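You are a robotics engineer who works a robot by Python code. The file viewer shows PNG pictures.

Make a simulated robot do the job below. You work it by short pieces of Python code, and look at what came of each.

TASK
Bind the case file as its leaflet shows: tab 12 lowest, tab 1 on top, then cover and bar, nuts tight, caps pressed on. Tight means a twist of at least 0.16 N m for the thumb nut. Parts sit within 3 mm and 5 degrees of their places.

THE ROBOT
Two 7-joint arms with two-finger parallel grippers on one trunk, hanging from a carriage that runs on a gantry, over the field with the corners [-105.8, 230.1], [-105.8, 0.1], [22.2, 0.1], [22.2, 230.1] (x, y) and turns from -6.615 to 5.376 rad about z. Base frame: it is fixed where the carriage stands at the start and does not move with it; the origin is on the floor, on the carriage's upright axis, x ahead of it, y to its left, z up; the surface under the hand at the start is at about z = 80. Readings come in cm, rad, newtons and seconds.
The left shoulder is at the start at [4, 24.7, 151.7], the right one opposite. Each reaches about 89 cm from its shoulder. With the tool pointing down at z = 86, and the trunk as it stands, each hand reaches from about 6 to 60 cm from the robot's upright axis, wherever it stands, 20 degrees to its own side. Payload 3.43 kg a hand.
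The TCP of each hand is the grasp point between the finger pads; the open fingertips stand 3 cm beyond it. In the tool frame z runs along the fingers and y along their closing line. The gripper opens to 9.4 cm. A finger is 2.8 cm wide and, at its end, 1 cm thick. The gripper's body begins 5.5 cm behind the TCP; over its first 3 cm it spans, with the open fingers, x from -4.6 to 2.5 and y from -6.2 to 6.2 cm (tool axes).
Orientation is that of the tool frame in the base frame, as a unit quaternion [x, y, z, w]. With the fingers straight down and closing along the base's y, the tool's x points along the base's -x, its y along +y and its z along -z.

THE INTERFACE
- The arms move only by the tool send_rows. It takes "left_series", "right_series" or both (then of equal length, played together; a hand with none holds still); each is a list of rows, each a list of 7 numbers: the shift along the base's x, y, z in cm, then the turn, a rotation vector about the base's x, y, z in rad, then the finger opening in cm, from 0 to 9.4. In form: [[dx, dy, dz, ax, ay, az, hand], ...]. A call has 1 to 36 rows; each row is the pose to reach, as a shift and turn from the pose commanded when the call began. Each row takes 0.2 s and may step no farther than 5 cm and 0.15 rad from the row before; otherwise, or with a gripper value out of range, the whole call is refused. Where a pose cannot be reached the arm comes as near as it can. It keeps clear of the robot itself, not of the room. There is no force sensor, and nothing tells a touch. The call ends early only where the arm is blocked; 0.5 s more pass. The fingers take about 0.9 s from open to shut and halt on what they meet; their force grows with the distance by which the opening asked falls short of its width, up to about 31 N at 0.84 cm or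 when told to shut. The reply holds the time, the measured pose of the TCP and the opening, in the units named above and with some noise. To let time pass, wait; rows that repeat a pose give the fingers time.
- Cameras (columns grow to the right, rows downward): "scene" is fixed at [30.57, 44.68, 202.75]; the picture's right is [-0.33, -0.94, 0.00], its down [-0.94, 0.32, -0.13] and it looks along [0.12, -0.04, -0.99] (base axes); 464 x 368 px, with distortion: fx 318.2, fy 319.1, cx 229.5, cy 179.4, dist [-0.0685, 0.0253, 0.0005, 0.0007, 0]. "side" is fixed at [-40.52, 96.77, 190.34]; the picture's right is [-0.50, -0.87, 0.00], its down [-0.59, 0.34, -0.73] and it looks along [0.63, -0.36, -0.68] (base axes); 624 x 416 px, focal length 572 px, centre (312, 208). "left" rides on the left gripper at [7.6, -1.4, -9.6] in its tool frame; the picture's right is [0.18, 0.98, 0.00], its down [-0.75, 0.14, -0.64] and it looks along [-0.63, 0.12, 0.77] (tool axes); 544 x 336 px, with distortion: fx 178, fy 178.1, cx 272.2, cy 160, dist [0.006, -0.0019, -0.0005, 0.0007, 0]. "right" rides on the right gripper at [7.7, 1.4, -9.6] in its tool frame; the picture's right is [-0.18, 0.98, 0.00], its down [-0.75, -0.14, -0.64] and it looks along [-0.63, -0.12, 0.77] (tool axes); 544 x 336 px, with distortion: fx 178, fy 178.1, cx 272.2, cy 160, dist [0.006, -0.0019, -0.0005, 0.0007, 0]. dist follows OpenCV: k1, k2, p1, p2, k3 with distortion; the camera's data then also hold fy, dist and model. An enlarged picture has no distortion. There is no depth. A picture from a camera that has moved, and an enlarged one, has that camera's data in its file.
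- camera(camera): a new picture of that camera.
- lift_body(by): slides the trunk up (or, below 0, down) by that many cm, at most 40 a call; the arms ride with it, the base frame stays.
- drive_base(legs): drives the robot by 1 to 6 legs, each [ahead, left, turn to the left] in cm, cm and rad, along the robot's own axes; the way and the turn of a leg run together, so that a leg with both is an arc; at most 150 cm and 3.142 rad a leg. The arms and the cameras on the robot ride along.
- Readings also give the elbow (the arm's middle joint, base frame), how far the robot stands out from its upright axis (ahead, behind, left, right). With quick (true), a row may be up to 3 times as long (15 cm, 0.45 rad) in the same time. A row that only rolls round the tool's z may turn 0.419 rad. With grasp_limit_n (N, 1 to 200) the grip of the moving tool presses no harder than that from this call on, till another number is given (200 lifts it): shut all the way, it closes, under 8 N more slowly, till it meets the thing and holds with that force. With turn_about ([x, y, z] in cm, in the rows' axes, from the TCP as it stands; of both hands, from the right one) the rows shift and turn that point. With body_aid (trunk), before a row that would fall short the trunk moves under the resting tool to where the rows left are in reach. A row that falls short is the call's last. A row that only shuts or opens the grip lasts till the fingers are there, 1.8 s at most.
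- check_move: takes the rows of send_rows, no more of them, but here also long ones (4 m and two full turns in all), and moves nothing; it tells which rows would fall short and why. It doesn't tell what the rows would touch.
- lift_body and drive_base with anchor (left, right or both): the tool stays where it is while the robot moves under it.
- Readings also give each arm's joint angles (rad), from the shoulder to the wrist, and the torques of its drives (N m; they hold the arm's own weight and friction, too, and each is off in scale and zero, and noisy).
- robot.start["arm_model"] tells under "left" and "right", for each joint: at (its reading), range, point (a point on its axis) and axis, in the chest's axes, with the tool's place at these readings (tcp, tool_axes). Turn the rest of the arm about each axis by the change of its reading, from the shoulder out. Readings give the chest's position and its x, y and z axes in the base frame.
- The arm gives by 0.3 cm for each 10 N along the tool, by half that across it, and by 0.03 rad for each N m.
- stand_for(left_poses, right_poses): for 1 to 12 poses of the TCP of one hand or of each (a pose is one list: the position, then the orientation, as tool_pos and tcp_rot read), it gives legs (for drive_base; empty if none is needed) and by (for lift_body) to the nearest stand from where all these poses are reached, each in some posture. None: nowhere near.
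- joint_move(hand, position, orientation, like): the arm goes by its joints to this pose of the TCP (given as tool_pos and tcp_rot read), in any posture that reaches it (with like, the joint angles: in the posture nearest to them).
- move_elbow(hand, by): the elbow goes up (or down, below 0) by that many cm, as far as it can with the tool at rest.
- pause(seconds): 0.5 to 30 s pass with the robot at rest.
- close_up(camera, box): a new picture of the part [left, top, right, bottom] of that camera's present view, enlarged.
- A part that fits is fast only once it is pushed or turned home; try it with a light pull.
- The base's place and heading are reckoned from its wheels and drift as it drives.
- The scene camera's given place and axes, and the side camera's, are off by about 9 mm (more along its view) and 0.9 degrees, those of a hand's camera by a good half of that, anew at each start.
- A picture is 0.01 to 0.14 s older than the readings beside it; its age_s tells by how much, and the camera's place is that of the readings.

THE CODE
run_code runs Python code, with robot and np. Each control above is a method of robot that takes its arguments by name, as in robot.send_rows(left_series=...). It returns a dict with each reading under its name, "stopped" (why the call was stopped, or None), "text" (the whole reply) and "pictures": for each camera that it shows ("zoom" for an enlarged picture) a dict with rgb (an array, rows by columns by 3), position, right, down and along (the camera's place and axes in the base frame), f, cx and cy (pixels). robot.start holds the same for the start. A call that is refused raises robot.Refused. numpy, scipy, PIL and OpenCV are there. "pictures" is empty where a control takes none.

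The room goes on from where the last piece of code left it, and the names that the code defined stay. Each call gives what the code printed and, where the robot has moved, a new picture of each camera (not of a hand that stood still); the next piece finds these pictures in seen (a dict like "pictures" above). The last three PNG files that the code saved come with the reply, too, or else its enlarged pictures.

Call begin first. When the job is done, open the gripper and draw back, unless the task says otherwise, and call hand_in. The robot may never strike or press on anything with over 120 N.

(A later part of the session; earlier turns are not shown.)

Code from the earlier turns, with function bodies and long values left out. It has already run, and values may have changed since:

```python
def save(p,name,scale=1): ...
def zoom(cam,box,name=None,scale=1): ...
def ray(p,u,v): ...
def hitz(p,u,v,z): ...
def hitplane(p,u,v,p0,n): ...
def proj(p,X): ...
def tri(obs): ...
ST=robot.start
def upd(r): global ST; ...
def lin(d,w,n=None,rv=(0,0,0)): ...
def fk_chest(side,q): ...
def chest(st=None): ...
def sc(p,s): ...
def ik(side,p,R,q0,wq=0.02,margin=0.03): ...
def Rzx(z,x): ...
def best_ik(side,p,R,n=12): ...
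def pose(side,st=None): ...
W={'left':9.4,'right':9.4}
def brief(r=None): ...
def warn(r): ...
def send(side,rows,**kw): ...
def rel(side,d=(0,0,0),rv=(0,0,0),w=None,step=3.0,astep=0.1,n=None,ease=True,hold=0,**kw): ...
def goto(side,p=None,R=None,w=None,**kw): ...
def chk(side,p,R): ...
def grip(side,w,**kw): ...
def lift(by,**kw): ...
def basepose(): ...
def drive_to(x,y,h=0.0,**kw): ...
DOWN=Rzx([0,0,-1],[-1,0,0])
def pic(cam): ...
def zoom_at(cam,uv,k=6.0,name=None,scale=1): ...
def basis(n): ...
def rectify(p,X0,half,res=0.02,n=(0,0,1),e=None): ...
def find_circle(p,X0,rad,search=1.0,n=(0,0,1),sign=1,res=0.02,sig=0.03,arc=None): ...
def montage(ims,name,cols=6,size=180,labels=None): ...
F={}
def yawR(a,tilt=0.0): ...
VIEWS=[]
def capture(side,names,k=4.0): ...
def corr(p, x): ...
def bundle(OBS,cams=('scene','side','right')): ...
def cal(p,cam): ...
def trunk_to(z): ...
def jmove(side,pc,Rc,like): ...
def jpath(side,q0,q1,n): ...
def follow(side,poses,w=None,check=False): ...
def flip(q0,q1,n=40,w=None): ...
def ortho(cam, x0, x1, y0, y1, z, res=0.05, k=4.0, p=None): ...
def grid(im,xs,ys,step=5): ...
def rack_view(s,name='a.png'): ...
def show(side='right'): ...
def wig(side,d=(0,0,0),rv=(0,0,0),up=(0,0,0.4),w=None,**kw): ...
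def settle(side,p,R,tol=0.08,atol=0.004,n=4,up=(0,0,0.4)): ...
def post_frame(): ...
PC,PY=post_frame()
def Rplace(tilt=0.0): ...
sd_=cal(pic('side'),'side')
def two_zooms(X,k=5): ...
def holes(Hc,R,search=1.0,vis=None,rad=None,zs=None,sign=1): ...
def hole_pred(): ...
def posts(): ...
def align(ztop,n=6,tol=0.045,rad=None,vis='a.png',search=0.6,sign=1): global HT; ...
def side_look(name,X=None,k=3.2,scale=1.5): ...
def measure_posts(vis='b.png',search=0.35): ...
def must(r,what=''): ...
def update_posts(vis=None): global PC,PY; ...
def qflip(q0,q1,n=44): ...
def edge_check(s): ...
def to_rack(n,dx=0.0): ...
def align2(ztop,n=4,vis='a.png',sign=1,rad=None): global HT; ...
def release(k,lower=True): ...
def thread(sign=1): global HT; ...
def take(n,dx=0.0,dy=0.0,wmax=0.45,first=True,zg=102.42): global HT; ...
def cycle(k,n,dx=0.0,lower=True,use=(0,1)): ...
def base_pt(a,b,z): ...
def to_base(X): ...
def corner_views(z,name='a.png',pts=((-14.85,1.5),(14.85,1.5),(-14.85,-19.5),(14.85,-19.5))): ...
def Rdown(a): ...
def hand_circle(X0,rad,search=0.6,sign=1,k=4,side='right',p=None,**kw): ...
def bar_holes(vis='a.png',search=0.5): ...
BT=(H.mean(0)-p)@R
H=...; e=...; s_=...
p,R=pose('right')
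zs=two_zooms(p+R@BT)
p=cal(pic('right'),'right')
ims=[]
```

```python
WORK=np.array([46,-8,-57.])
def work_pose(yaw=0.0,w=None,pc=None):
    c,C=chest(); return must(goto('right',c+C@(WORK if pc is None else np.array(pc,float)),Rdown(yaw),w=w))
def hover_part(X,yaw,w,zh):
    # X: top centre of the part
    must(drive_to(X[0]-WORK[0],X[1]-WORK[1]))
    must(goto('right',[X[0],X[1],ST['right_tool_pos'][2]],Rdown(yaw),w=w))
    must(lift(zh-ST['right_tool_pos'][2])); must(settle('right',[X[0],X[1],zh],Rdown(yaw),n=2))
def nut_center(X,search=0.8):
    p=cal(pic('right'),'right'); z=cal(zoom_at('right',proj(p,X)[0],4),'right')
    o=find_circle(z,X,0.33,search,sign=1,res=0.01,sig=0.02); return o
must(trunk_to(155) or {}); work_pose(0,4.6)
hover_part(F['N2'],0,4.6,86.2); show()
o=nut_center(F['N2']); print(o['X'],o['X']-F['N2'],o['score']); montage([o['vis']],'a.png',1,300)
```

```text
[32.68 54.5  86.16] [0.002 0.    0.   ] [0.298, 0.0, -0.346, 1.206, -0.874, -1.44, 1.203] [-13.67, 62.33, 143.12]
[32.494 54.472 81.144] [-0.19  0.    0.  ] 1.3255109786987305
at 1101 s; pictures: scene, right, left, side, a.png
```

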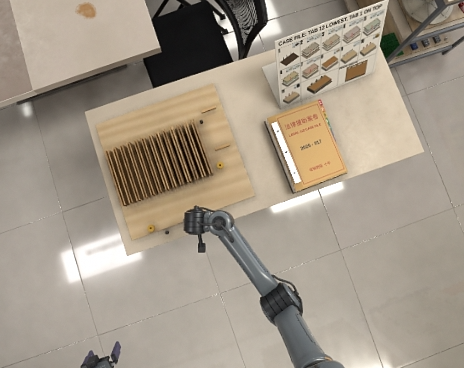

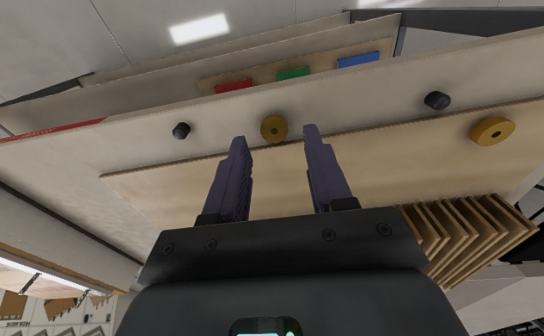

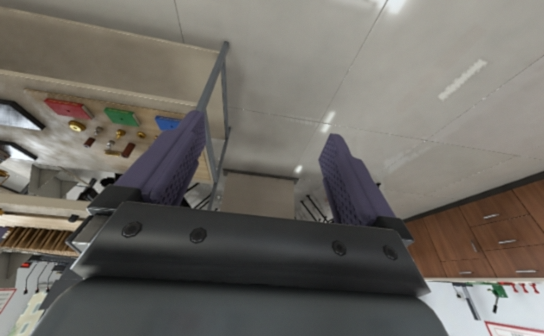

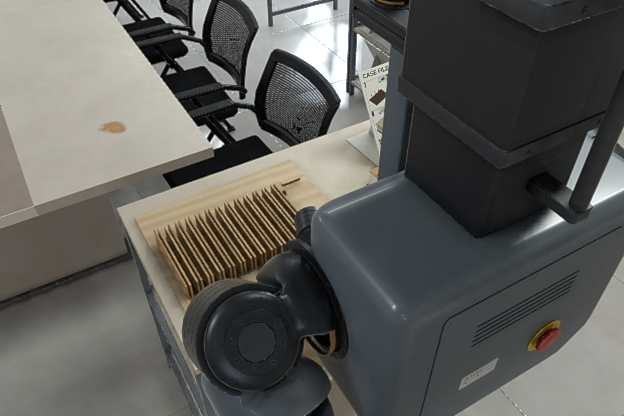

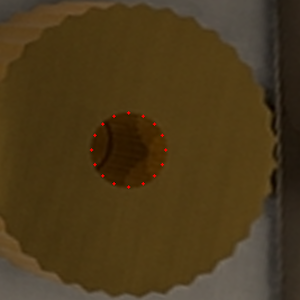

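```python
def grab(X,yaw,ztcp,finder,tol=0.045,n=6,**kw):
    X=np.array(X,float); p,R=pose('right')
    must(rel('right',[X[0]-p[0],X[1]-p[1],0],n=2)); 
    o=finder(X,0.5)
    if o['score']<0.6: raise RuntimeError('part not seen')
    X=o['X']; p,R=pose('right'); must(rel('right',[X[0]-p[0],X[1]-p[1],ztcp-p[2]],n=5,hold=1))
    for i in range(n):
        o=finder(X,0.4); X=o['X']; p,R=pose('right'); t=(X-p)@R; print(' in tool',t,p,round(o['score'],2))
        if o['score']<0.6: raise RuntimeError('part not seen')
        if abs(t[0])<tol+0.005*i and abs(t[1])<0.15 and abs(p[2]-ztcp)<0.12: break
        if i<n-1: must(wig('right',R@np.array([t[0],t[1],0])*0.7+[0,0,(ztcp-p[2])*0.7],up=(0,0,0.3)))
    grip('right',0,**kw); o=finder(X,0.4); p,R=pose('right'); t=(o['X']-p)@R; print('gripped',t,p,ST['right_width']); return t
NT=grab(o['X'],0,83.35,nut_center)
must(rel('right',[0,0,4],n=5)); p,R=pose('right'); o=nut_center(p+R@NT,0.4); print((o['X']-p)@R,o['score'],ST['right_width'])
z=zoom('right',[220,100,330,190],'a.png',1.5)
```

```text
in tool [-0.079 -0.052  2.256] [32.5  54.44 83.4 ] 1.83
 in tool [-0.084 -0.032  2.266] [32.49 54.41 83.41] 1.82
 in tool [-0.114 -0.022  2.206] [32.55 54.49 83.35] 1.7
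 in tool [ 0.046 -0.172  2.126] [32.67 54.58 83.27] 1.63
 in tool [-0.074  0.217  2.317] [32.63 54.28 83.46] 1.64
 in tool [ 0.236 -0.158  2.336] [32.74 54.52 83.48] 1.73
gripped [ 0.236 -0.113  2.346] [32.73 54.52 83.49] 2.39
[-0.084 -0.072  2.345] 1.508791208267212 2.39
at 1110 s; pictures: scene, right, side, a.png
```

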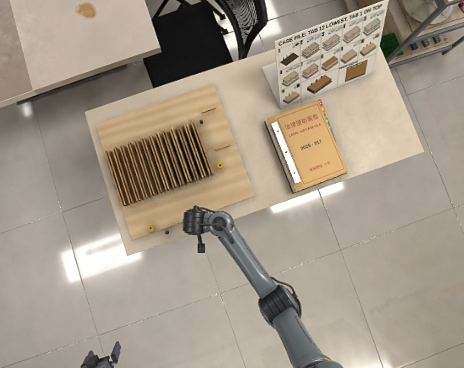

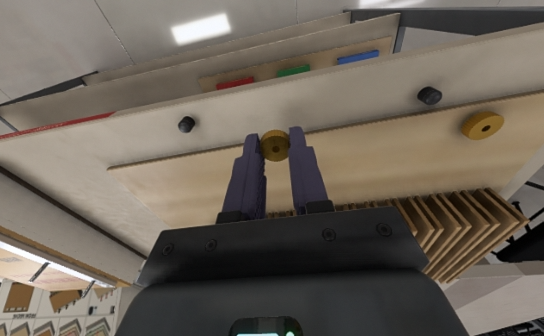

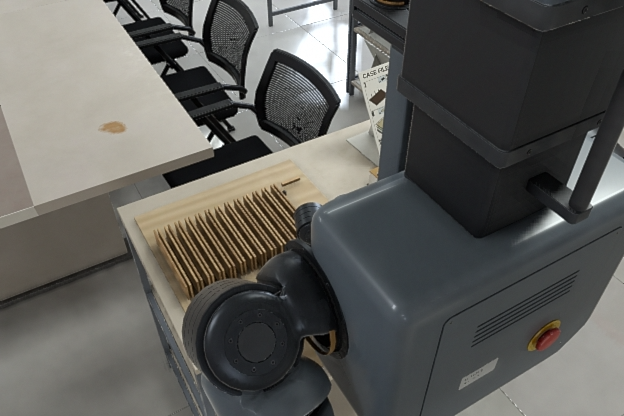

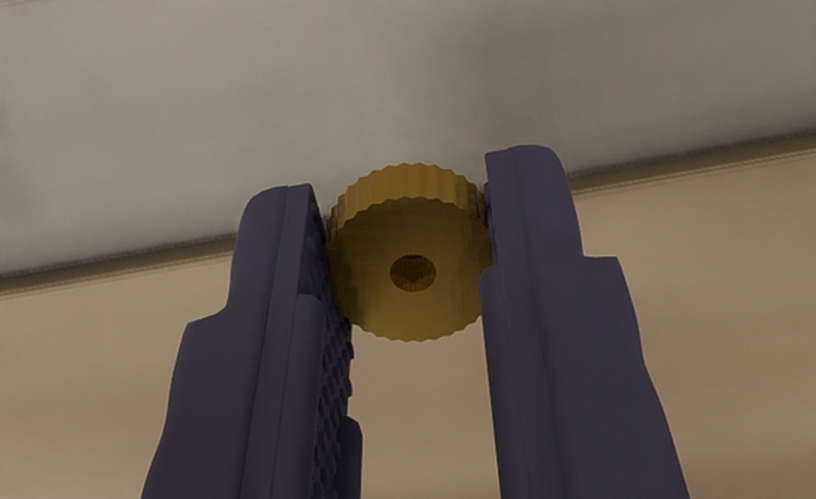

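```python
for i in range(4):
    r=upd(robot.pause(seconds=0.5)); p,R=pose('right'); pc=pic('right'); z=zoom('right',[240,115,310,175])
    o=find_circle(cal(z,'right'),p+R@NT,0.33,0.5,res=0.01,sig=0.02)
    print(p,pc['position'],z['position'],(pc['position']-p)@R,o['uv'],(o['X']-p)@R)
    wig('right')
    print('   ',pose('right')[0])
print([ (v['full']['position']-v['pose'][0])@v['pose'][1] for v in VIEWS])
```

```text
[32.63 54.57 87.32] [25.02 55.97 96.96] [25.02 55.97 96.96] [ 7.632  1.327 -9.633] [276.16  190.095] [-0.084 -0.072  2.345]
    [32.59 54.53 87.34]
[32.55 54.36 87.4 ] [24.98 55.91 96.96] [24.98 55.91 96.96] [ 7.592  1.477 -9.554] [276.12 189.96] [-0.063  0.088  2.344]
    [32.57 54.41 87.4 ]
[32.54 54.38 87.4 ] [24.96 55.93 96.96] [24.96 55.93 96.96] [ 7.602  1.477 -9.554] [276.11  190.021] [-0.053  0.088  2.344]
    [32.64 54.57 87.26]
[32.66 54.55 87.26] [24.97 55.99 96.95] [24.97 55.99 96.95] [ 7.712  1.366 -9.683] [275.919 190.182] [-0.044 -0.042  2.345]
    [32.63 54.56 87.38]
[array([ 7.838,  1.386, -9.556]), array([ 7.673,  1.433, -9.608]), array([ 7.684,  1.427, -9.532]), array([ 7.563,  1.408, -9.692]), array([ 7.518,  1.452, -9.588]), array([ 7.563,  1.468, -9.47 ])]
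at 1115 s; pictures: scene, side, 1190_zoom.png, 1194_zoom.png, 1198_zoom.png
```

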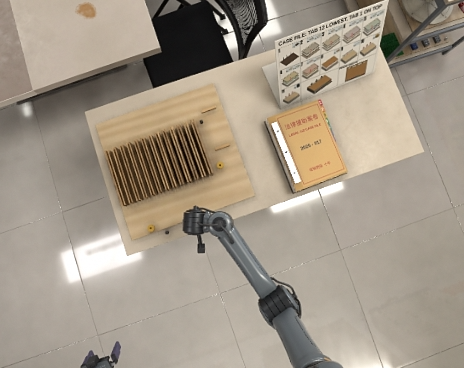

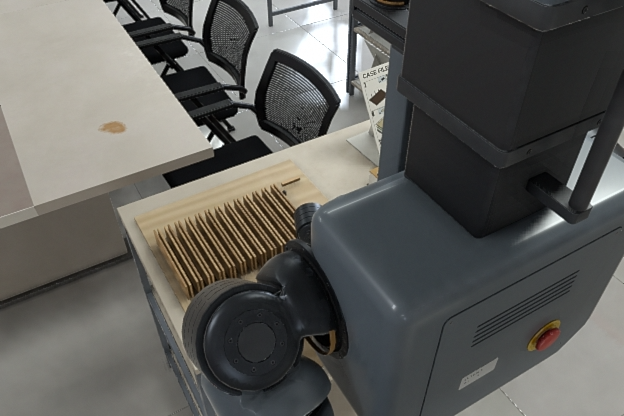

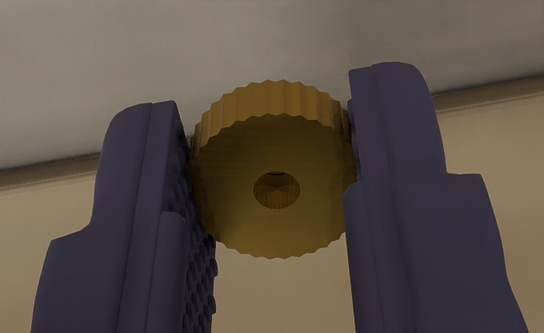

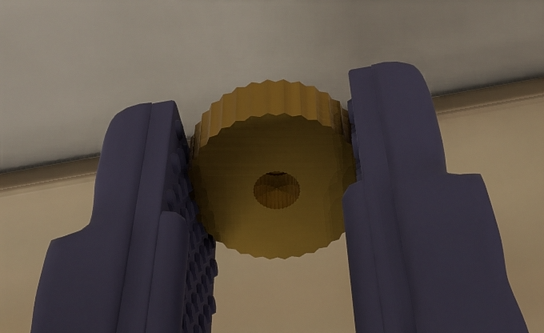

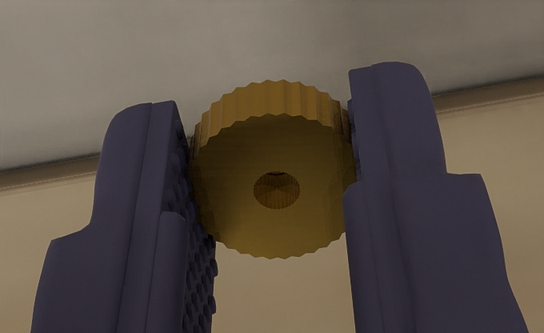

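```python
TC=np.array([7.65,1.42,-9.6]); MT=np.array([[-0.1844,0.9828,0],[-0.7535,-0.1416,-0.6421],[-0.6311,-0.1181,0.7666]]).T
U_,_,V_=np.linalg.svd(MT); MT=U_@V_
def toolcam(z):
    q=dict(z); q['position']=TC; q['right'],q['down'],q['along']=MT.T; return cal(q,'right')
FULLR={k:v for k,v in pic('right').items() if k!='rgb'}
def tool_find(t0,rad,search=0.5,sign=1,k=5,**kw):
    t0=np.array(t0,float); z=toolcam(zoom_at('right',proj(toolcam(FULLR),t0)[0],k))
    o=find_circle(z,t0,rad,search,sign=sign,res=0.01,sig=0.02,**kw); o['z']=z; return o
o=tool_find([0,0,2.3],0.33); NT=o['X']; print(NT,o['score'])
for rr in (1.22,1.24,1.26,1.28,1.30,1.32): 
    q=find_circle(o['z'],NT,rr,0.1,sign=0,res=0.01,sig=0.02); print(rr,q['X'],round(q['score'],2))
must(lift(12)); must(drive_to(0,14))
must(goto('right',[F['P2'][0],F['P2'][1],chest()[0][2]-55],Rdown(0)))
def roll(a,step=0.35,dz=0.0,about=None,w=None):
    n=int(np.ceil(abs(a)/step)); w=W['right'] if w is None else w; kw={}
    if about is not None: kw['turn_about']=[float(x) for x in about]
    ax=-pose('right')[1][:,2] if (dz==0 and about is None and step>0.15) else np.array([0,0,1.])
    return send('right',[[0,0,dz*(i+1)/n]+list(ax*a*(i+1)/n)+[w] for i in range(n)],**kw)
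def yaw_now(): 
    R=pose('right')[1]@DOWN.T; return np.arctan2(R[1,0],R[0,0])
must(roll(3.1,0.14)); brief()
```

```text
[0.   0.02 2.3 ] 1.4168217182159424
1.22 [-0.09 -0.02  2.3 ] 0.59
1.24 [-0.09  0.    2.3 ] 0.66
1.26 [-0.06  0.    2.3 ] 0.67
1.28 [-0.04  0.01  2.3 ] 0.71
1.3 [0.  0.  2.3] 0.87
1.32 [0.   0.01 2.3 ] 1.01
left [11.62, 55.42, 94.68] [-0.004, 0.99, 0.003, 0.144] 9.35 [-0.745, -0.112, 0.749, 1.866, -0.829, -0.749, 0.119]
right [46.07, 16.76, 100.01] [1.0, -0.022, 0.001, -0.001] 2.41 [0.855, -0.033, -1.26, 0.864, -1.248, -0.723, -0.862]
base [0.14, 13.45, 0.011] [-0.05, 13.36, 155.06] [1.0, 0.009, -0.0001] t 1127.5
at 1128 s; pictures: scene, right, left, side, 1202_zoom.png
```

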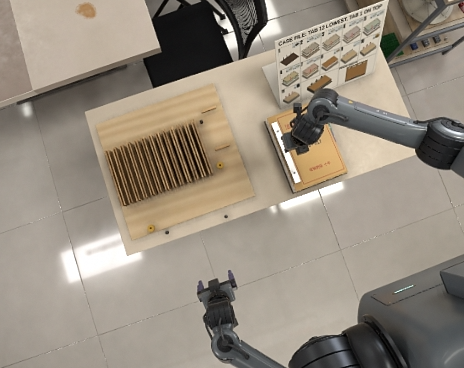

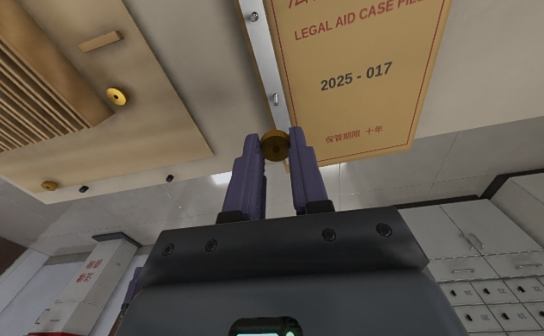

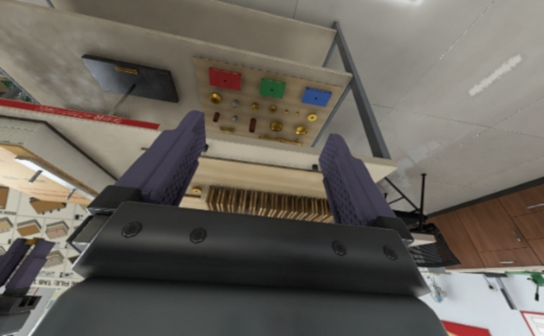

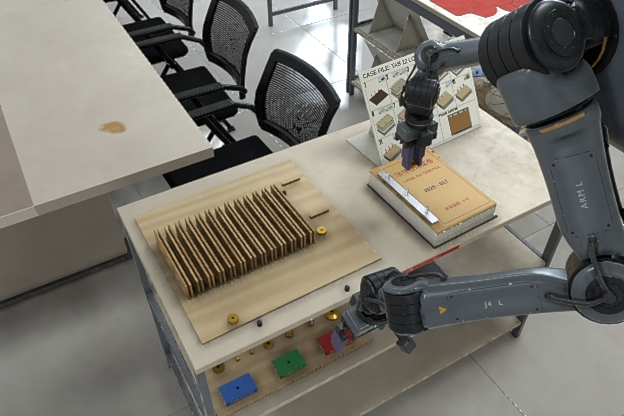

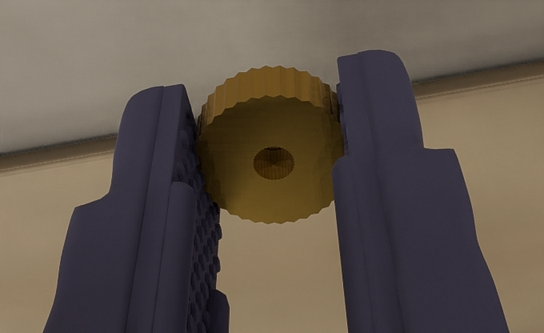

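```python
for a in (-1.4,-1.4,-0.8,1.8,1.8,1.4):
    r=roll(a,0.35); print(a,ST['right_tool_pos'],round(yaw_now(),3),ST['right_joint angles'],ST['right_joint torques'][6],ST['clock'])
    if r['bad']: break
```

```text
-1.4 [46.22, 16.73, 100.15] 1.697 [0.684, -0.063, -0.894, 0.874, -1.225, -1.056, 0.281] 0.06 1128.7
-1.4 [46.19, 16.77, 100.17] 0.297 [0.454, -0.131, -0.545, 1.016, -0.918, -1.405, 1.169] 0.03 1129.9
-0.8 [46.25, 16.72, 100.19] -0.499 [0.351, -0.154, -0.511, 1.121, -0.529, -1.489, 1.567] 0.01 1131.0
1.8 [46.26, 16.74, 100.12] 1.297 [0.616, -0.089, -0.756, 0.885, -1.171, -1.183, 0.541] 0.03 1132.8
1.8 [46.24, 16.76, 100.19] 3.102 [0.86, -0.038, -1.264, 0.848, -1.248, -0.707, -0.871] 0.11 1134.4
1.4 [45.99, 16.76, 100.14] -1.783 [1.023, -0.056, -1.634, 0.869, -1.185, -0.379, -2.054] 0.05 1135.6
at 1136 s; pictures: scene, right, side
```

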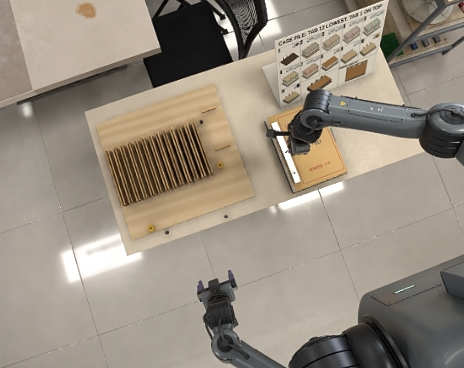

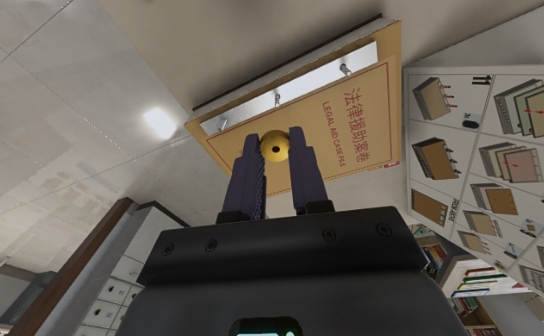

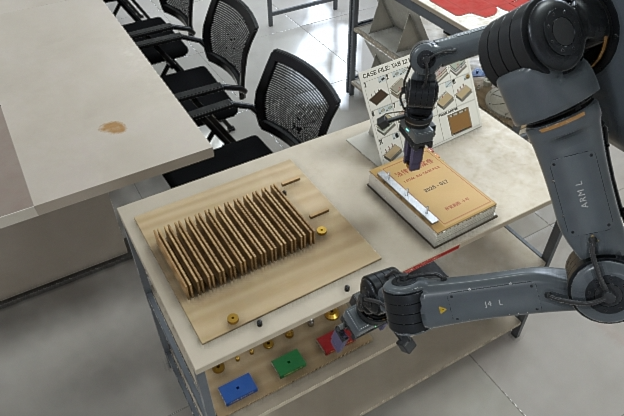

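```python
def level(n=2):
    for i in range(n):
        p,R=pose('right'); rv=np.cross(R[:,2],[0,0,-1.])
        if np.abs(rv).max()<0.004: break
        wig('right',rv=rv)
def zmean(n=3):
    return np.mean([toolz(pic('right')) for i in range(n)])
def toolz(pc):
    M=np.stack([pc['right'],pc['down'],pc['along']],1); R=M@MT.T; return (np.array(pc['position'])-R@TC)[2]
def post_align(Pn,T,gains=(1,0.6,0.4,0.3),vis='a.png',search=0.5):
    ims=[]
    for g in gains:
        p,R=pose('right'); zt=0.5*(p[2]+zmean(1))-88.9
        t0=(F[Pn]-p)@R; t0[2]=zt
        o=tool_find(t0,0.21,search,sign=0); ims.append(o['vis'])
        dn=R.T@np.array([0,0,-1.])
        # post minus the point straight below the part's axis
        e=o['X']-(T+dn*(zt-T[2])); ew=R@np.array([e[0],e[1],0]); print(' post err',ew[:2].round(2),'zt',round(zt,2),'score',round(o['score'],2),'map',(p+R@o['X']-F[Pn])[:2].round(2))
        if o['score']<0.5: montage(ims,vis,4,250); raise RuntimeError('post not seen')
        must(wig('right',[ew[0]*g,ew[1]*g,0]))
    montage(ims,vis,4,250)
must(lift(95.8-ST['right_tool_pos'][2])); level()
p,R=pose('right'); must(wig('right',np.r_[F['P2'][:2]-p[:2],0]))
post_align('P2',NT)
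```

```text
post err [0.05 0.06] zt 6.73 score 4.07 map [-0.03 -0.05]
 post err [-0.13  0.  ] zt 6.78 score 3.89 map [-0.02 -0.04]
 post err [-0.05 -0.03] zt 6.71 score 4.22 map [-0.04 -0.02]
 post err [0.03 0.01] zt 6.77 score 4.16 map [-0.06 -0.06]
at 1144 s; pictures: scene, right, left, side, a.png
```

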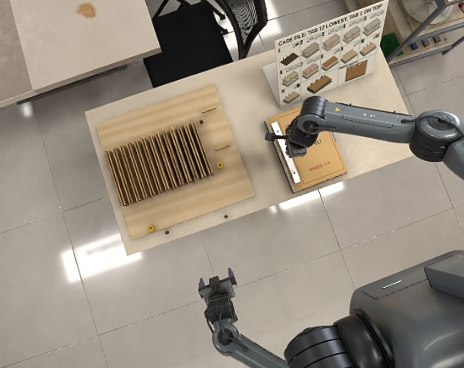

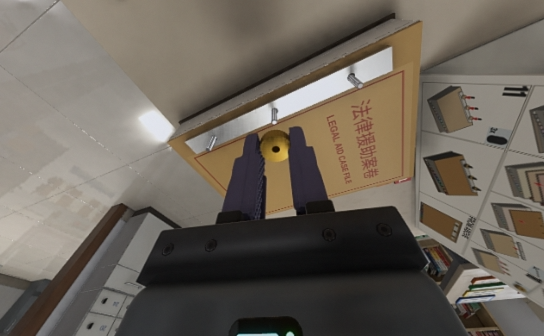

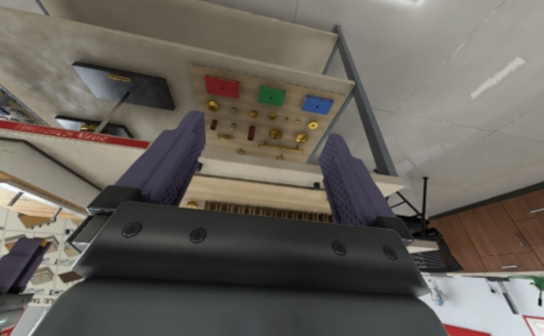

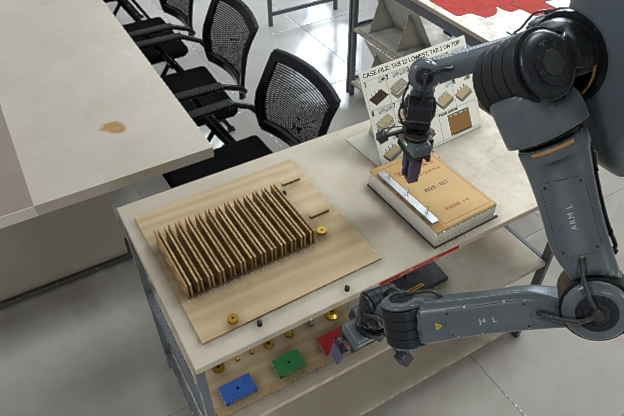

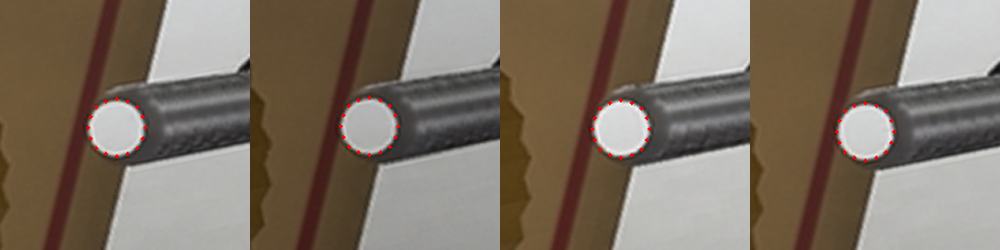

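```python
CZ=0.5*(ST['right_tool_pos'][2]+zmean(1)); print(CZ)
must(rel('right',[0,0,-2.9],n=6,hold=1)); CZ-=2.9
def post_look(Pn,name,k=9,dz=0): return zoom_at('side',proj(sd_,F[Pn]+[0,0,dz])[0],k,name,1.2)
post_look('P2','a.png')
def stat(tag=''):
    print(tag,'cmd %.2f'%CZ,ST['right_tool_pos'],'camz %.2f'%zmean(1),'yaw %.3f'%yaw_now(),'w',ST['right_width'],'tq',ST['right_joint torques'])
stat()
for i in range(4):
    must(rel('right',[0,0,-0.22],n=1,hold=2)); CZ-=0.22; stat()
    if ST['right_tool_pos'][2]-CZ>0.3: break
post_look('P2','b.png')
z=zoom('right',[220,100,330,190],'c.png',1.5)
```

```text
95.62739414529037
 cmd 92.73 [46.24, 16.61, 92.85] camz 92.69 yaw -1.786 w 2.41 tq [18.11, -4.81, 5.31, 2.35, 0.13, 0.08, 0.01]
 cmd 92.51 [46.12, 16.7, 92.67] camz 92.53 yaw -1.786 w 2.41 tq [18.03, -4.32, 5.18, 2.75, 0.12, -0.02, 0.1]
 cmd 92.29 [46.2, 16.7, 92.37] camz 92.34 yaw -1.786 w 2.41 tq [18.8, -4.26, 5.29, 2.84, 0.05, 0.03, 0.07]
 cmd 92.07 [46.02, 16.62, 92.18] camz 92.00 yaw -1.786 w 2.41 tq [18.6, -5.07, 5.26, 2.76, 0.07, 0.06, 0.05]
 cmd 91.85 [46.03, 16.64, 91.89] camz 91.92 yaw -1.786 w 2.41 tq [18.46, -4.64, 5.22, 2.83, 0.05, 0.02, 0.07]
at 1148 s; pictures: scene, right, side, a.png, b.png, c.png
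```

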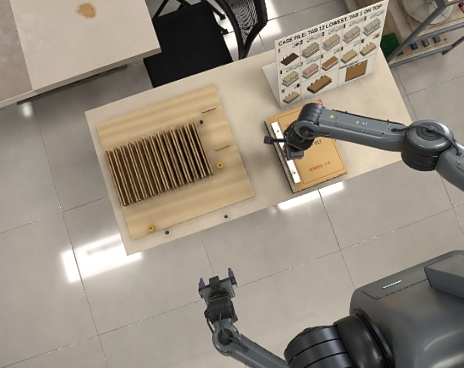

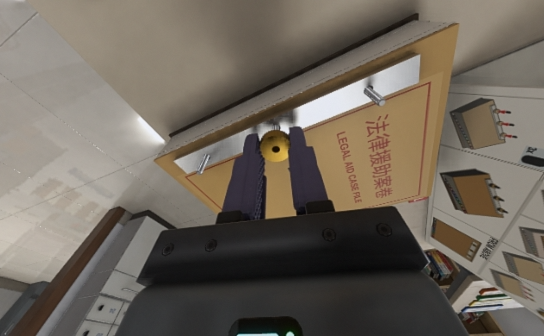

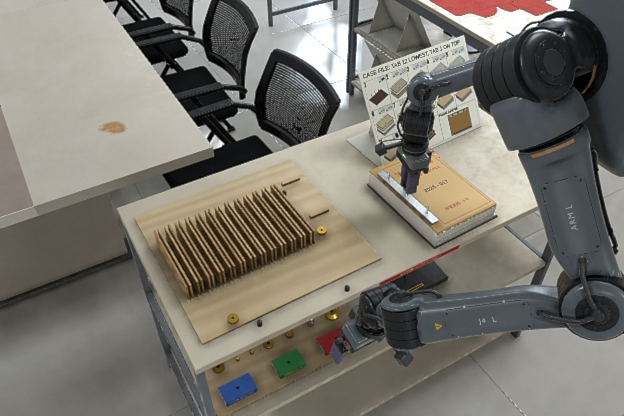

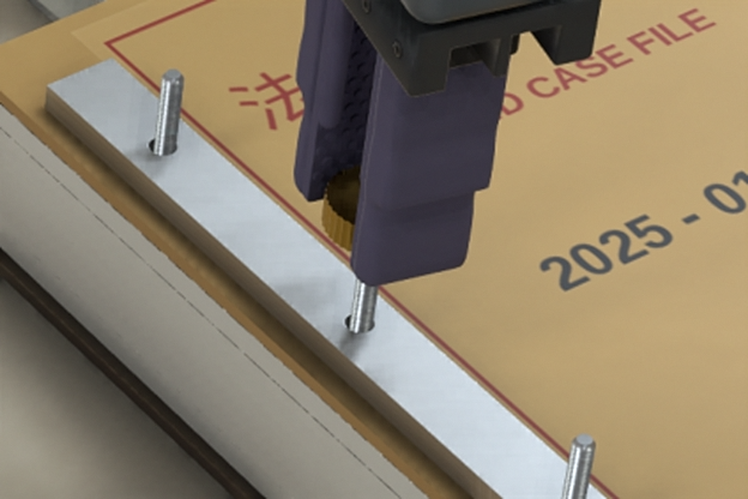

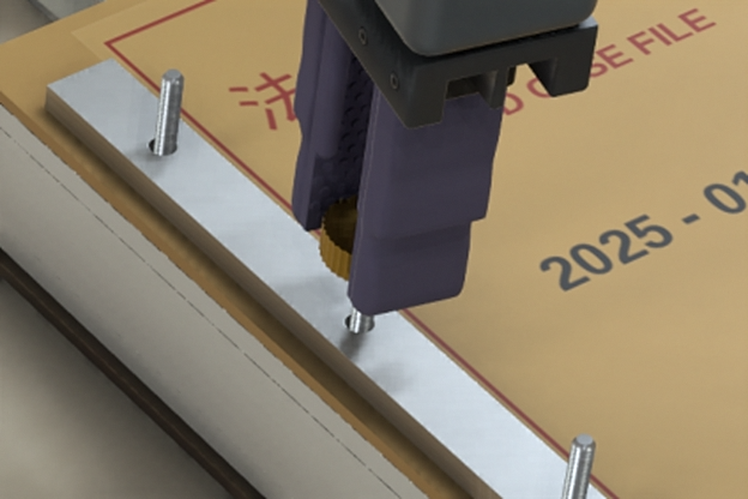

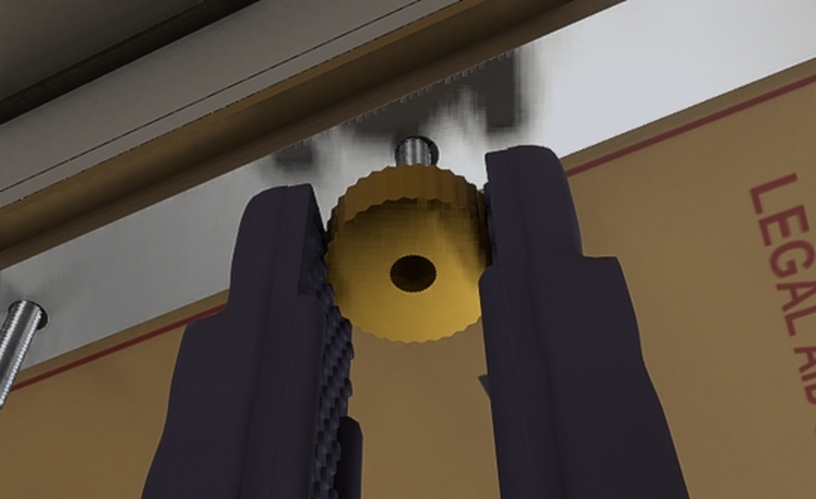

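```python
for i in range(9):
    must(rel('right',[0,0,-0.22],n=1,hold=2)); CZ-=0.22; stat()
    if 0.5*(ST['right_tool_pos'][2]+zmean(1))-CZ>0.25: break
post_look('P2','b.png')
z=zoom('right',[220,100,330,190],'c.png',1.5)
```

```text
cmd 91.63 [46.27, 16.66, 91.79] camz 91.66 yaw -1.786 w 2.41 tq [18.47, -4.36, 5.02, 2.78, 0.09, 0.0, 0.09]
 cmd 91.41 [46.19, 16.6, 91.38] camz 91.21 yaw -1.786 w 2.41 tq [18.45, -5.13, 4.84, 2.86, 0.4, 0.0, 0.12]
 cmd 91.19 [46.22, 16.63, 91.22] camz 91.18 yaw -1.786 w 2.41 tq [18.41, -5.29, 4.98, 2.25, 0.03, 0.05, 0.06]
 cmd 90.97 [46.25, 16.7, 91.14] camz 90.98 yaw -1.786 w 2.41 tq [18.2, -4.64, 5.01, 2.75, 0.12, 0.06, 0.06]
 cmd 90.75 [46.14, 16.69, 90.81] camz 90.81 yaw -1.786 w 2.41 tq [18.24, -4.92, 4.74, 2.48, 0.07, 0.0, 0.06]
 cmd 90.53 [46.03, 16.66, 90.56] camz 90.50 yaw -1.786 w 2.41 tq [18.16, -4.52, 4.78, 2.4, 0.05, 0.12, 0.06]
 cmd 90.31 [46.24, 16.67, 90.38] camz 90.29 yaw -1.786 w 2.41 tq [18.37, -6.23, 4.71, 2.67, 0.5, 0.06, 0.08]
 cmd 90.09 [46.24, 16.69, 90.19] camz 90.21 yaw -1.791 w 2.36 tq [17.45, -5.19, 4.35, 2.11, 0.48, 0.18, -0.06]
 cmd 89.87 [46.25, 16.69, 90.19] camz 90.21 yaw -1.791 w 2.36 tq [16.15, -4.57, 3.74, 2.21, 1.0, 0.06, -0.06]
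at 1155 s; pictures: scene, right, side, b.png, c.png
```

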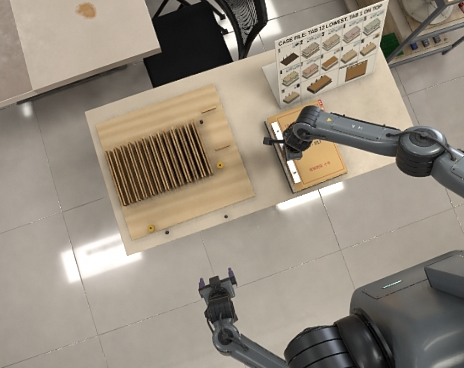

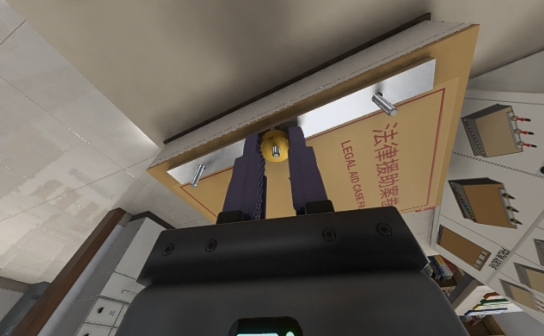

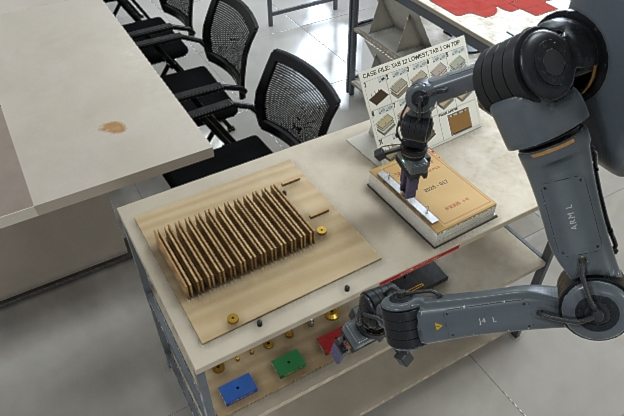

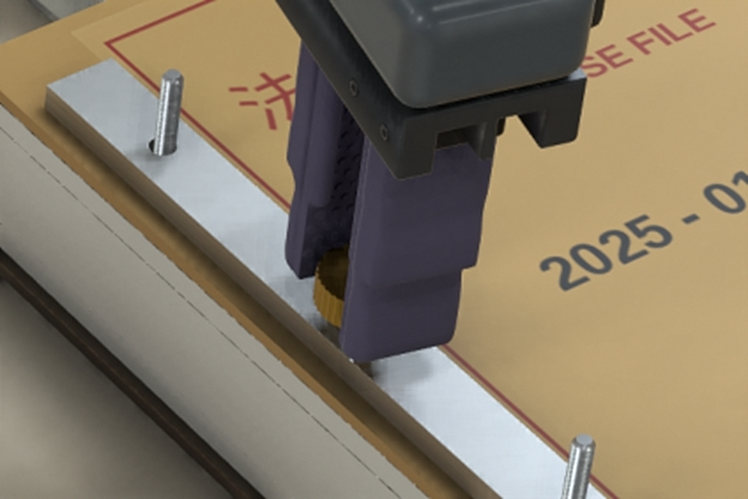

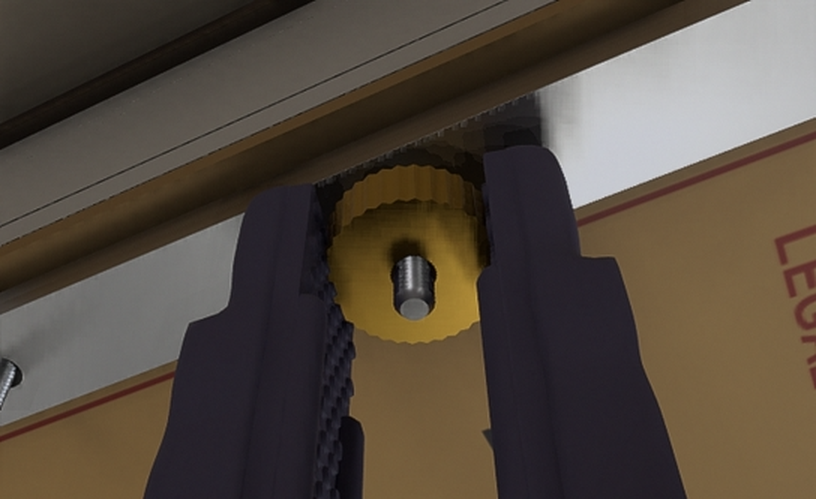

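```python
def tq(n=4):
    v=[ST['right_joint torques'][6]]
    for i in range(n-1): upd(robot.pause(seconds=0.5)); v.append(ST['right_joint torques'][6])
    return np.array(v)
def turn(a,dz=0.0,step=0.14):
    n=int(np.ceil(abs(a)/step)); return send('right',[[0,0,dz*(i+1)/n,0,0,a*(i+1)/n,W['right']] for i in range(n)])
YC=yaw_now(); TOT=0
def wrap(a): return (a+np.pi)%(2*np.pi)-np.pi
def tstat():
    t=tq(); print('tot %.2f lag %.3f'%(TOT,wrap(yaw_now()-YC)),'cmd %.2f'%CZ,ST['right_tool_pos'],'camz %.2f'%zmean(1),'w',ST['right_width'],'t7',t.mean().round(3),t,'j7',ST['right_joint angles'][6]); return t.mean()
tstat()
for i in range(6):
    r=turn(-0.5); YC-=0.5; TOT+=0.5; t=tstat()
    if r['bad'] or t>0.33: break
z=zoom('right',[220,100,330,190],'c.png',1.5)
post_look('P2','b.png')
```

```text
tot 0.00 lag 0.000 cmd 89.87 [46.25, 16.7, 90.19] camz 90.21 w 2.36 t7 -0.08 [-0.06 -0.08 -0.09 -0.09] j7 -2.21
tot 0.50 lag 0.007 cmd 89.87 [46.23, 16.72, 90.17] camz 90.11 w 2.35 t7 0.06 [0.06 0.09 0.06 0.03] j7 -1.831
tot 1.00 lag 0.013 cmd 89.87 [46.32, 16.65, 90.29] camz 90.16 w 2.35 t7 0.09 [0.13 0.11 0.04 0.08] j7 -1.443
tot 1.50 lag 0.009 cmd 89.87 [46.33, 16.68, 90.28] camz 90.15 w 2.31 t7 0.078 [0.12 0.07 0.06 0.06] j7 -1.049
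tot 2.00 lag 0.006 cmd 89.87 [46.33, 16.82, 90.15] camz 90.37 w 2.31 t7 0.068 [0.07 0.07 0.07 0.06] j7 -0.668
tot 2.50 lag 0.008 cmd 89.87 [46.37, 16.83, 90.14] camz 90.23 w 2.31 t7 0.065 [0.1  0.02 0.07 0.07] j7 -0.314
tot 3.00 lag 0.006 cmd 89.87 [46.28, 16.83, 90.14] camz 90.20 w 2.31 t7 0.09 [0.09 0.08 0.1  0.09] j7 0.01
at 1172 s; pictures: scene, right, side, c.png, b.png
```

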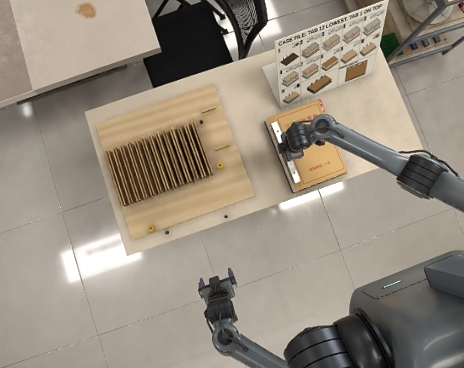

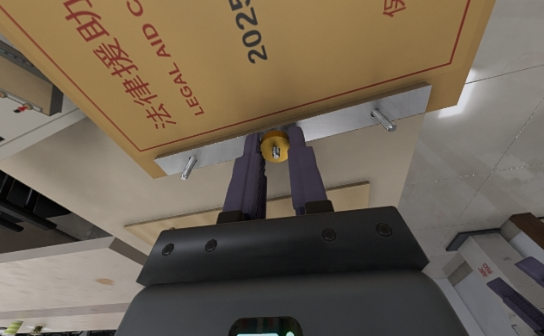

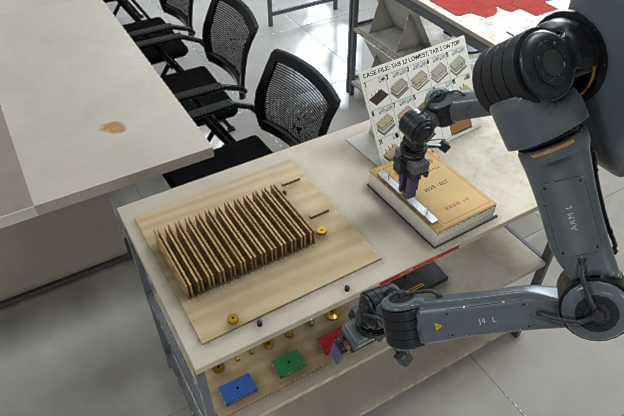

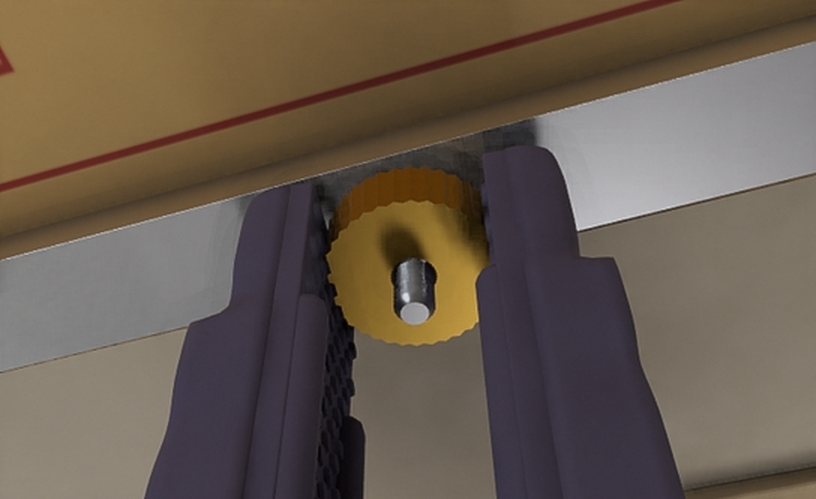

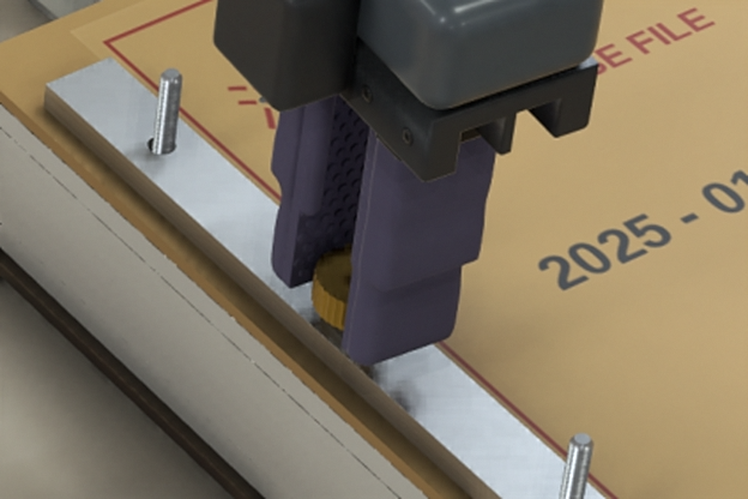

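```python
def protr(vis=None,z0=2.3,h0=1.1):
    z=toolcam(zoom_at('right',proj(toolcam(FULLR),[0,0,z0-0.4])[0],6))
    a=find_circle(z,np.array([0,0,z0]),1.31,0.35,sign=0,res=0.01,sig=0.03)
    b=find_circle(z,np.array([a['X'][0],a['X'][1],z0-h0]),0.21,0.3,sign=0,res=0.01,sig=0.02)
    o,d=ray(z,*b['uv']); k=((a['X'][:2]-o[:2])@d[:2])/(d[:2]@d[:2]); X=o+k*d
    if vis: montage([a['vis'],b['vis']],vis,2,300)
    return z0-X[2],a['X'][:2]
print(protr('a.png'))
for i in range(7):
    r=turn(-0.5); YC-=0.5; TOT+=0.5; t=tstat(); print('   protr',protr())
    if r['bad'] or t>0.33 or ST['right_joint angles'][6]>2.45: break
z=zoom('right',[220,100,330,190],'c.png',1.5)
z=post_look('P2','b.png')
```

```text
(np.float64(0.874804572268757), array([-0.07,  0.02]))
tot 3.50 lag 0.006 cmd 89.87 [46.31, 16.82, 90.13] camz 90.28 w 2.31 t7 0.068 [0.08 0.12 0.03 0.04] j7 0.29
   protr (np.float64(0.885171408533183), array([-0.07,  0.01]))
tot 4.00 lag 0.007 cmd 89.87 [46.36, 16.76, 90.16] camz 90.27 w 2.31 t7 0.078 [0.06 0.1  0.07 0.08] j7 0.543
   protr (np.float64(0.8975612249592286), array([-0.07,  0.01]))
tot 4.50 lag 0.007 cmd 89.87 [46.36, 16.74, 90.15] camz 90.28 w 2.31 t7 0.082 [0.07 0.09 0.08 0.09] j7 0.784
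   protr (np.float64(0.8854190930075658), array([-0.08,  0.01]))
tot 5.00 lag 0.008 cmd 89.87 [46.35, 16.71, 90.14] camz 90.08 w 2.31 t7 0.073 [0.06 0.07 0.09 0.07] j7 1.325
   protr (np.float64(0.9242905071404826), array([-0.07,  0.02]))
tot 5.50 lag 0.006 cmd 89.87 [46.36, 16.67, 90.08] camz 90.02 w 2.31 t7 0.103 [0.13 0.1  0.1  0.08] j7 1.782
   protr (np.float64(0.9142071179289362), array([-0.08,  0.03]))
tot 6.00 lag 0.004 cmd 89.87 [46.33, 16.66, 90.08] camz 90.16 w 2.31 t7 0.09 [0.14 0.04 0.09 0.09] j7 2.307
   protr (np.float64(0.9121752329937669), array([-0.08,  0.02]))
tot 6.50 lag 0.002 cmd 89.87 [46.31, 16.67, 90.07] camz 90.00 w 2.31 t7 0.098 [0.12 0.1  0.09 0.08] j7 2.773
   protr (np.float64(0.9509209168657664), array([-0.07,  0.02]))
at 1190 s; pictures: scene, right, side, a.png, c.png, b.png
```

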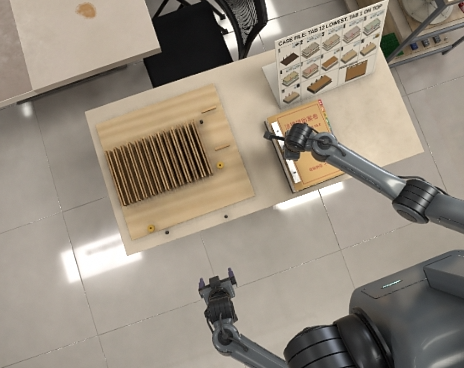

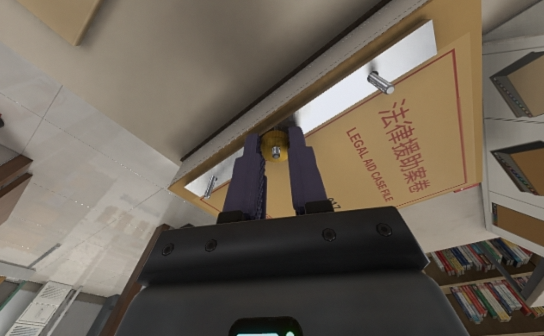

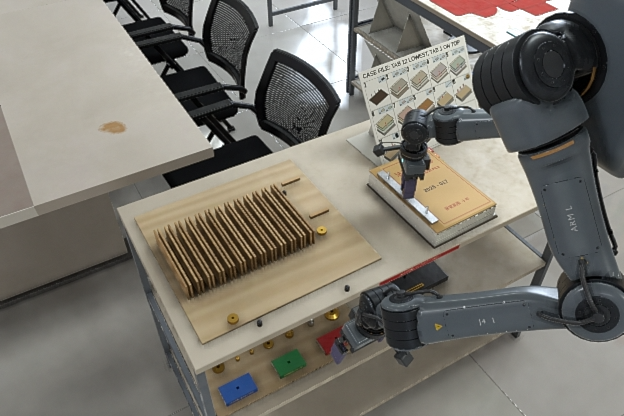

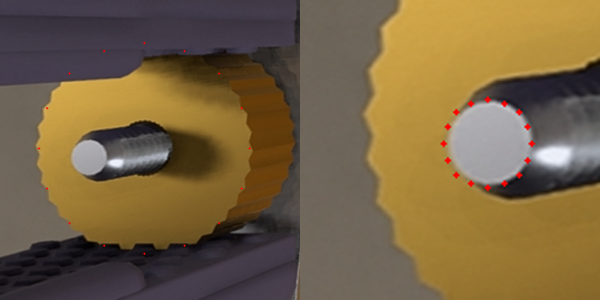

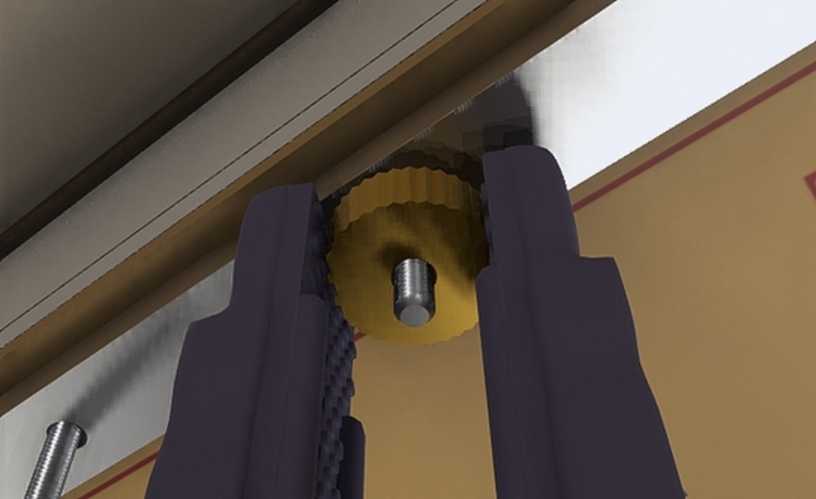

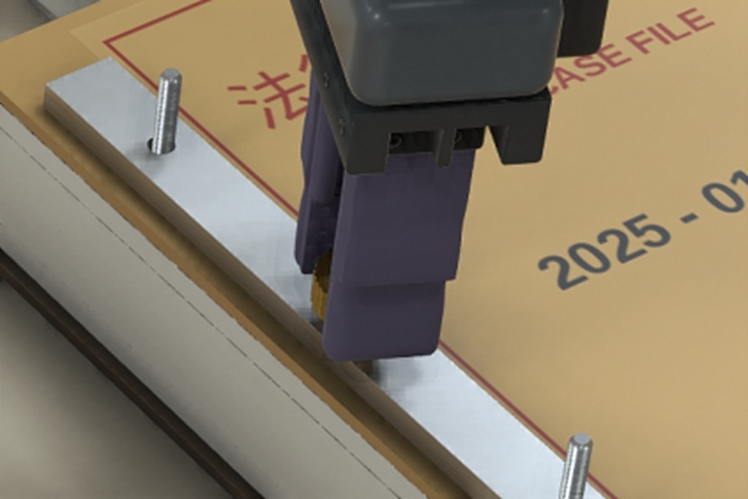

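```python
def nut_y(ztop):
    p,R=pose('right'); z0=p[2]-ztop
    z=toolcam(zoom_at('right',proj(toolcam(FULLR),[0,0,z0-0.4])[0],5))
    a=find_circle(z,np.array([0,0,z0]),1.31,0.45,sign=0,res=0.02,sig=0.03)
    return a['X'],R,a['score']
def regrip(back,ztop,ztcp,**kw):
    global CZ,YC
    grip('right',3.9)
    must(rel('right',[0,0,ztcp-CZ],n=1,hold=1)); CZ=ztcp
    must(roll(back-np.pi/2,0.3)); a,Ra,s1=nut_y(ztop)
    must(roll(np.pi/2,0.3)); level(1); b,Rb,s2=nut_y(ztop)
    d=0.75*(Ra[:,1]*a[1]+Rb[:,1]*b[1])+0.25*(Ra[:,0]*a[0]+Rb[:,0]*b[0]); d[2]=0
    print(' centre',a[:2].round(2),b[:2].round(2),d.round(2),round(s1,2),round(s2,2))
    if min(s1,s2)<0.4: raise RuntimeError('nut not seen')
    zm=0.5*(ST['right_tool_pos'][2]+zmean(1))
    must(wig('right',d*0.8+[0,0,(ztcp-zm)*0.6]))
    grip('right',0,**kw); YC=yaw_now()
def stroke(amax=6.5,seg=0.8,h0=1.1,lim=0.3,z0=2.2):
    global YC,TOT,CZ
    done=0
    while done<amax-0.05:
        a=min(seg,amax-done,2.85-ST['right_joint angles'][6])
        if a<0.1: break
        r=turn(-a,-a*0.016); YC-=a; TOT+=a; done+=a; CZ-=a*0.016; t=tq(3)
        print('  tot %.2f lag %.3f z %.2f w %.2f t7 %.3f'%(TOT,wrap(yaw_now()-YC),ST['right_tool_pos'][2],ST['right_width'],t.mean()))
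        if r['bad'] or t.mean()>lim: return done,True
    return done,False
regrip(6.5,87.95,89.95); print(ST['right_width'],ST['right_joint angles'])
d,tight=stroke(); print(d,tight,protr('a.png',z0=ST['right_tool_pos'][2]-87.85))
```

```text
centre [0. 0.] [0.02 0.16] [ 0.12 -0.02  0.  ] 1.9 1.98
2.47 [1.08, -0.225, -2.169, 0.672, -0.911, 0.038, -1.864]
  tot 7.30 lag -0.003 z 89.98 w 2.47 t7 0.047
  tot 8.10 lag -0.007 z 89.96 w 2.45 t7 0.073
  tot 8.90 lag -0.005 z 89.95 w 2.44 t7 0.103
  tot 9.70 lag 0.004 z 90.00 w 2.29 t7 0.063
  tot 10.50 lag -0.003 z 89.99 w 2.29 t7 0.113
  tot 11.30 lag -0.007 z 89.91 w 2.31 t7 0.087
  tot 12.10 lag -0.010 z 89.89 w 2.31 t7 0.070
  tot 12.88 lag -0.002 z 89.88 w 2.31 t7 0.077
  tot 13.00 lag -0.007 z 89.88 w 2.31 t7 0.073
6.5 False (np.float64(1.0282604106455437), array([-0.12,  0.02]))
at 1221 s; pictures: scene, side, a.png
```

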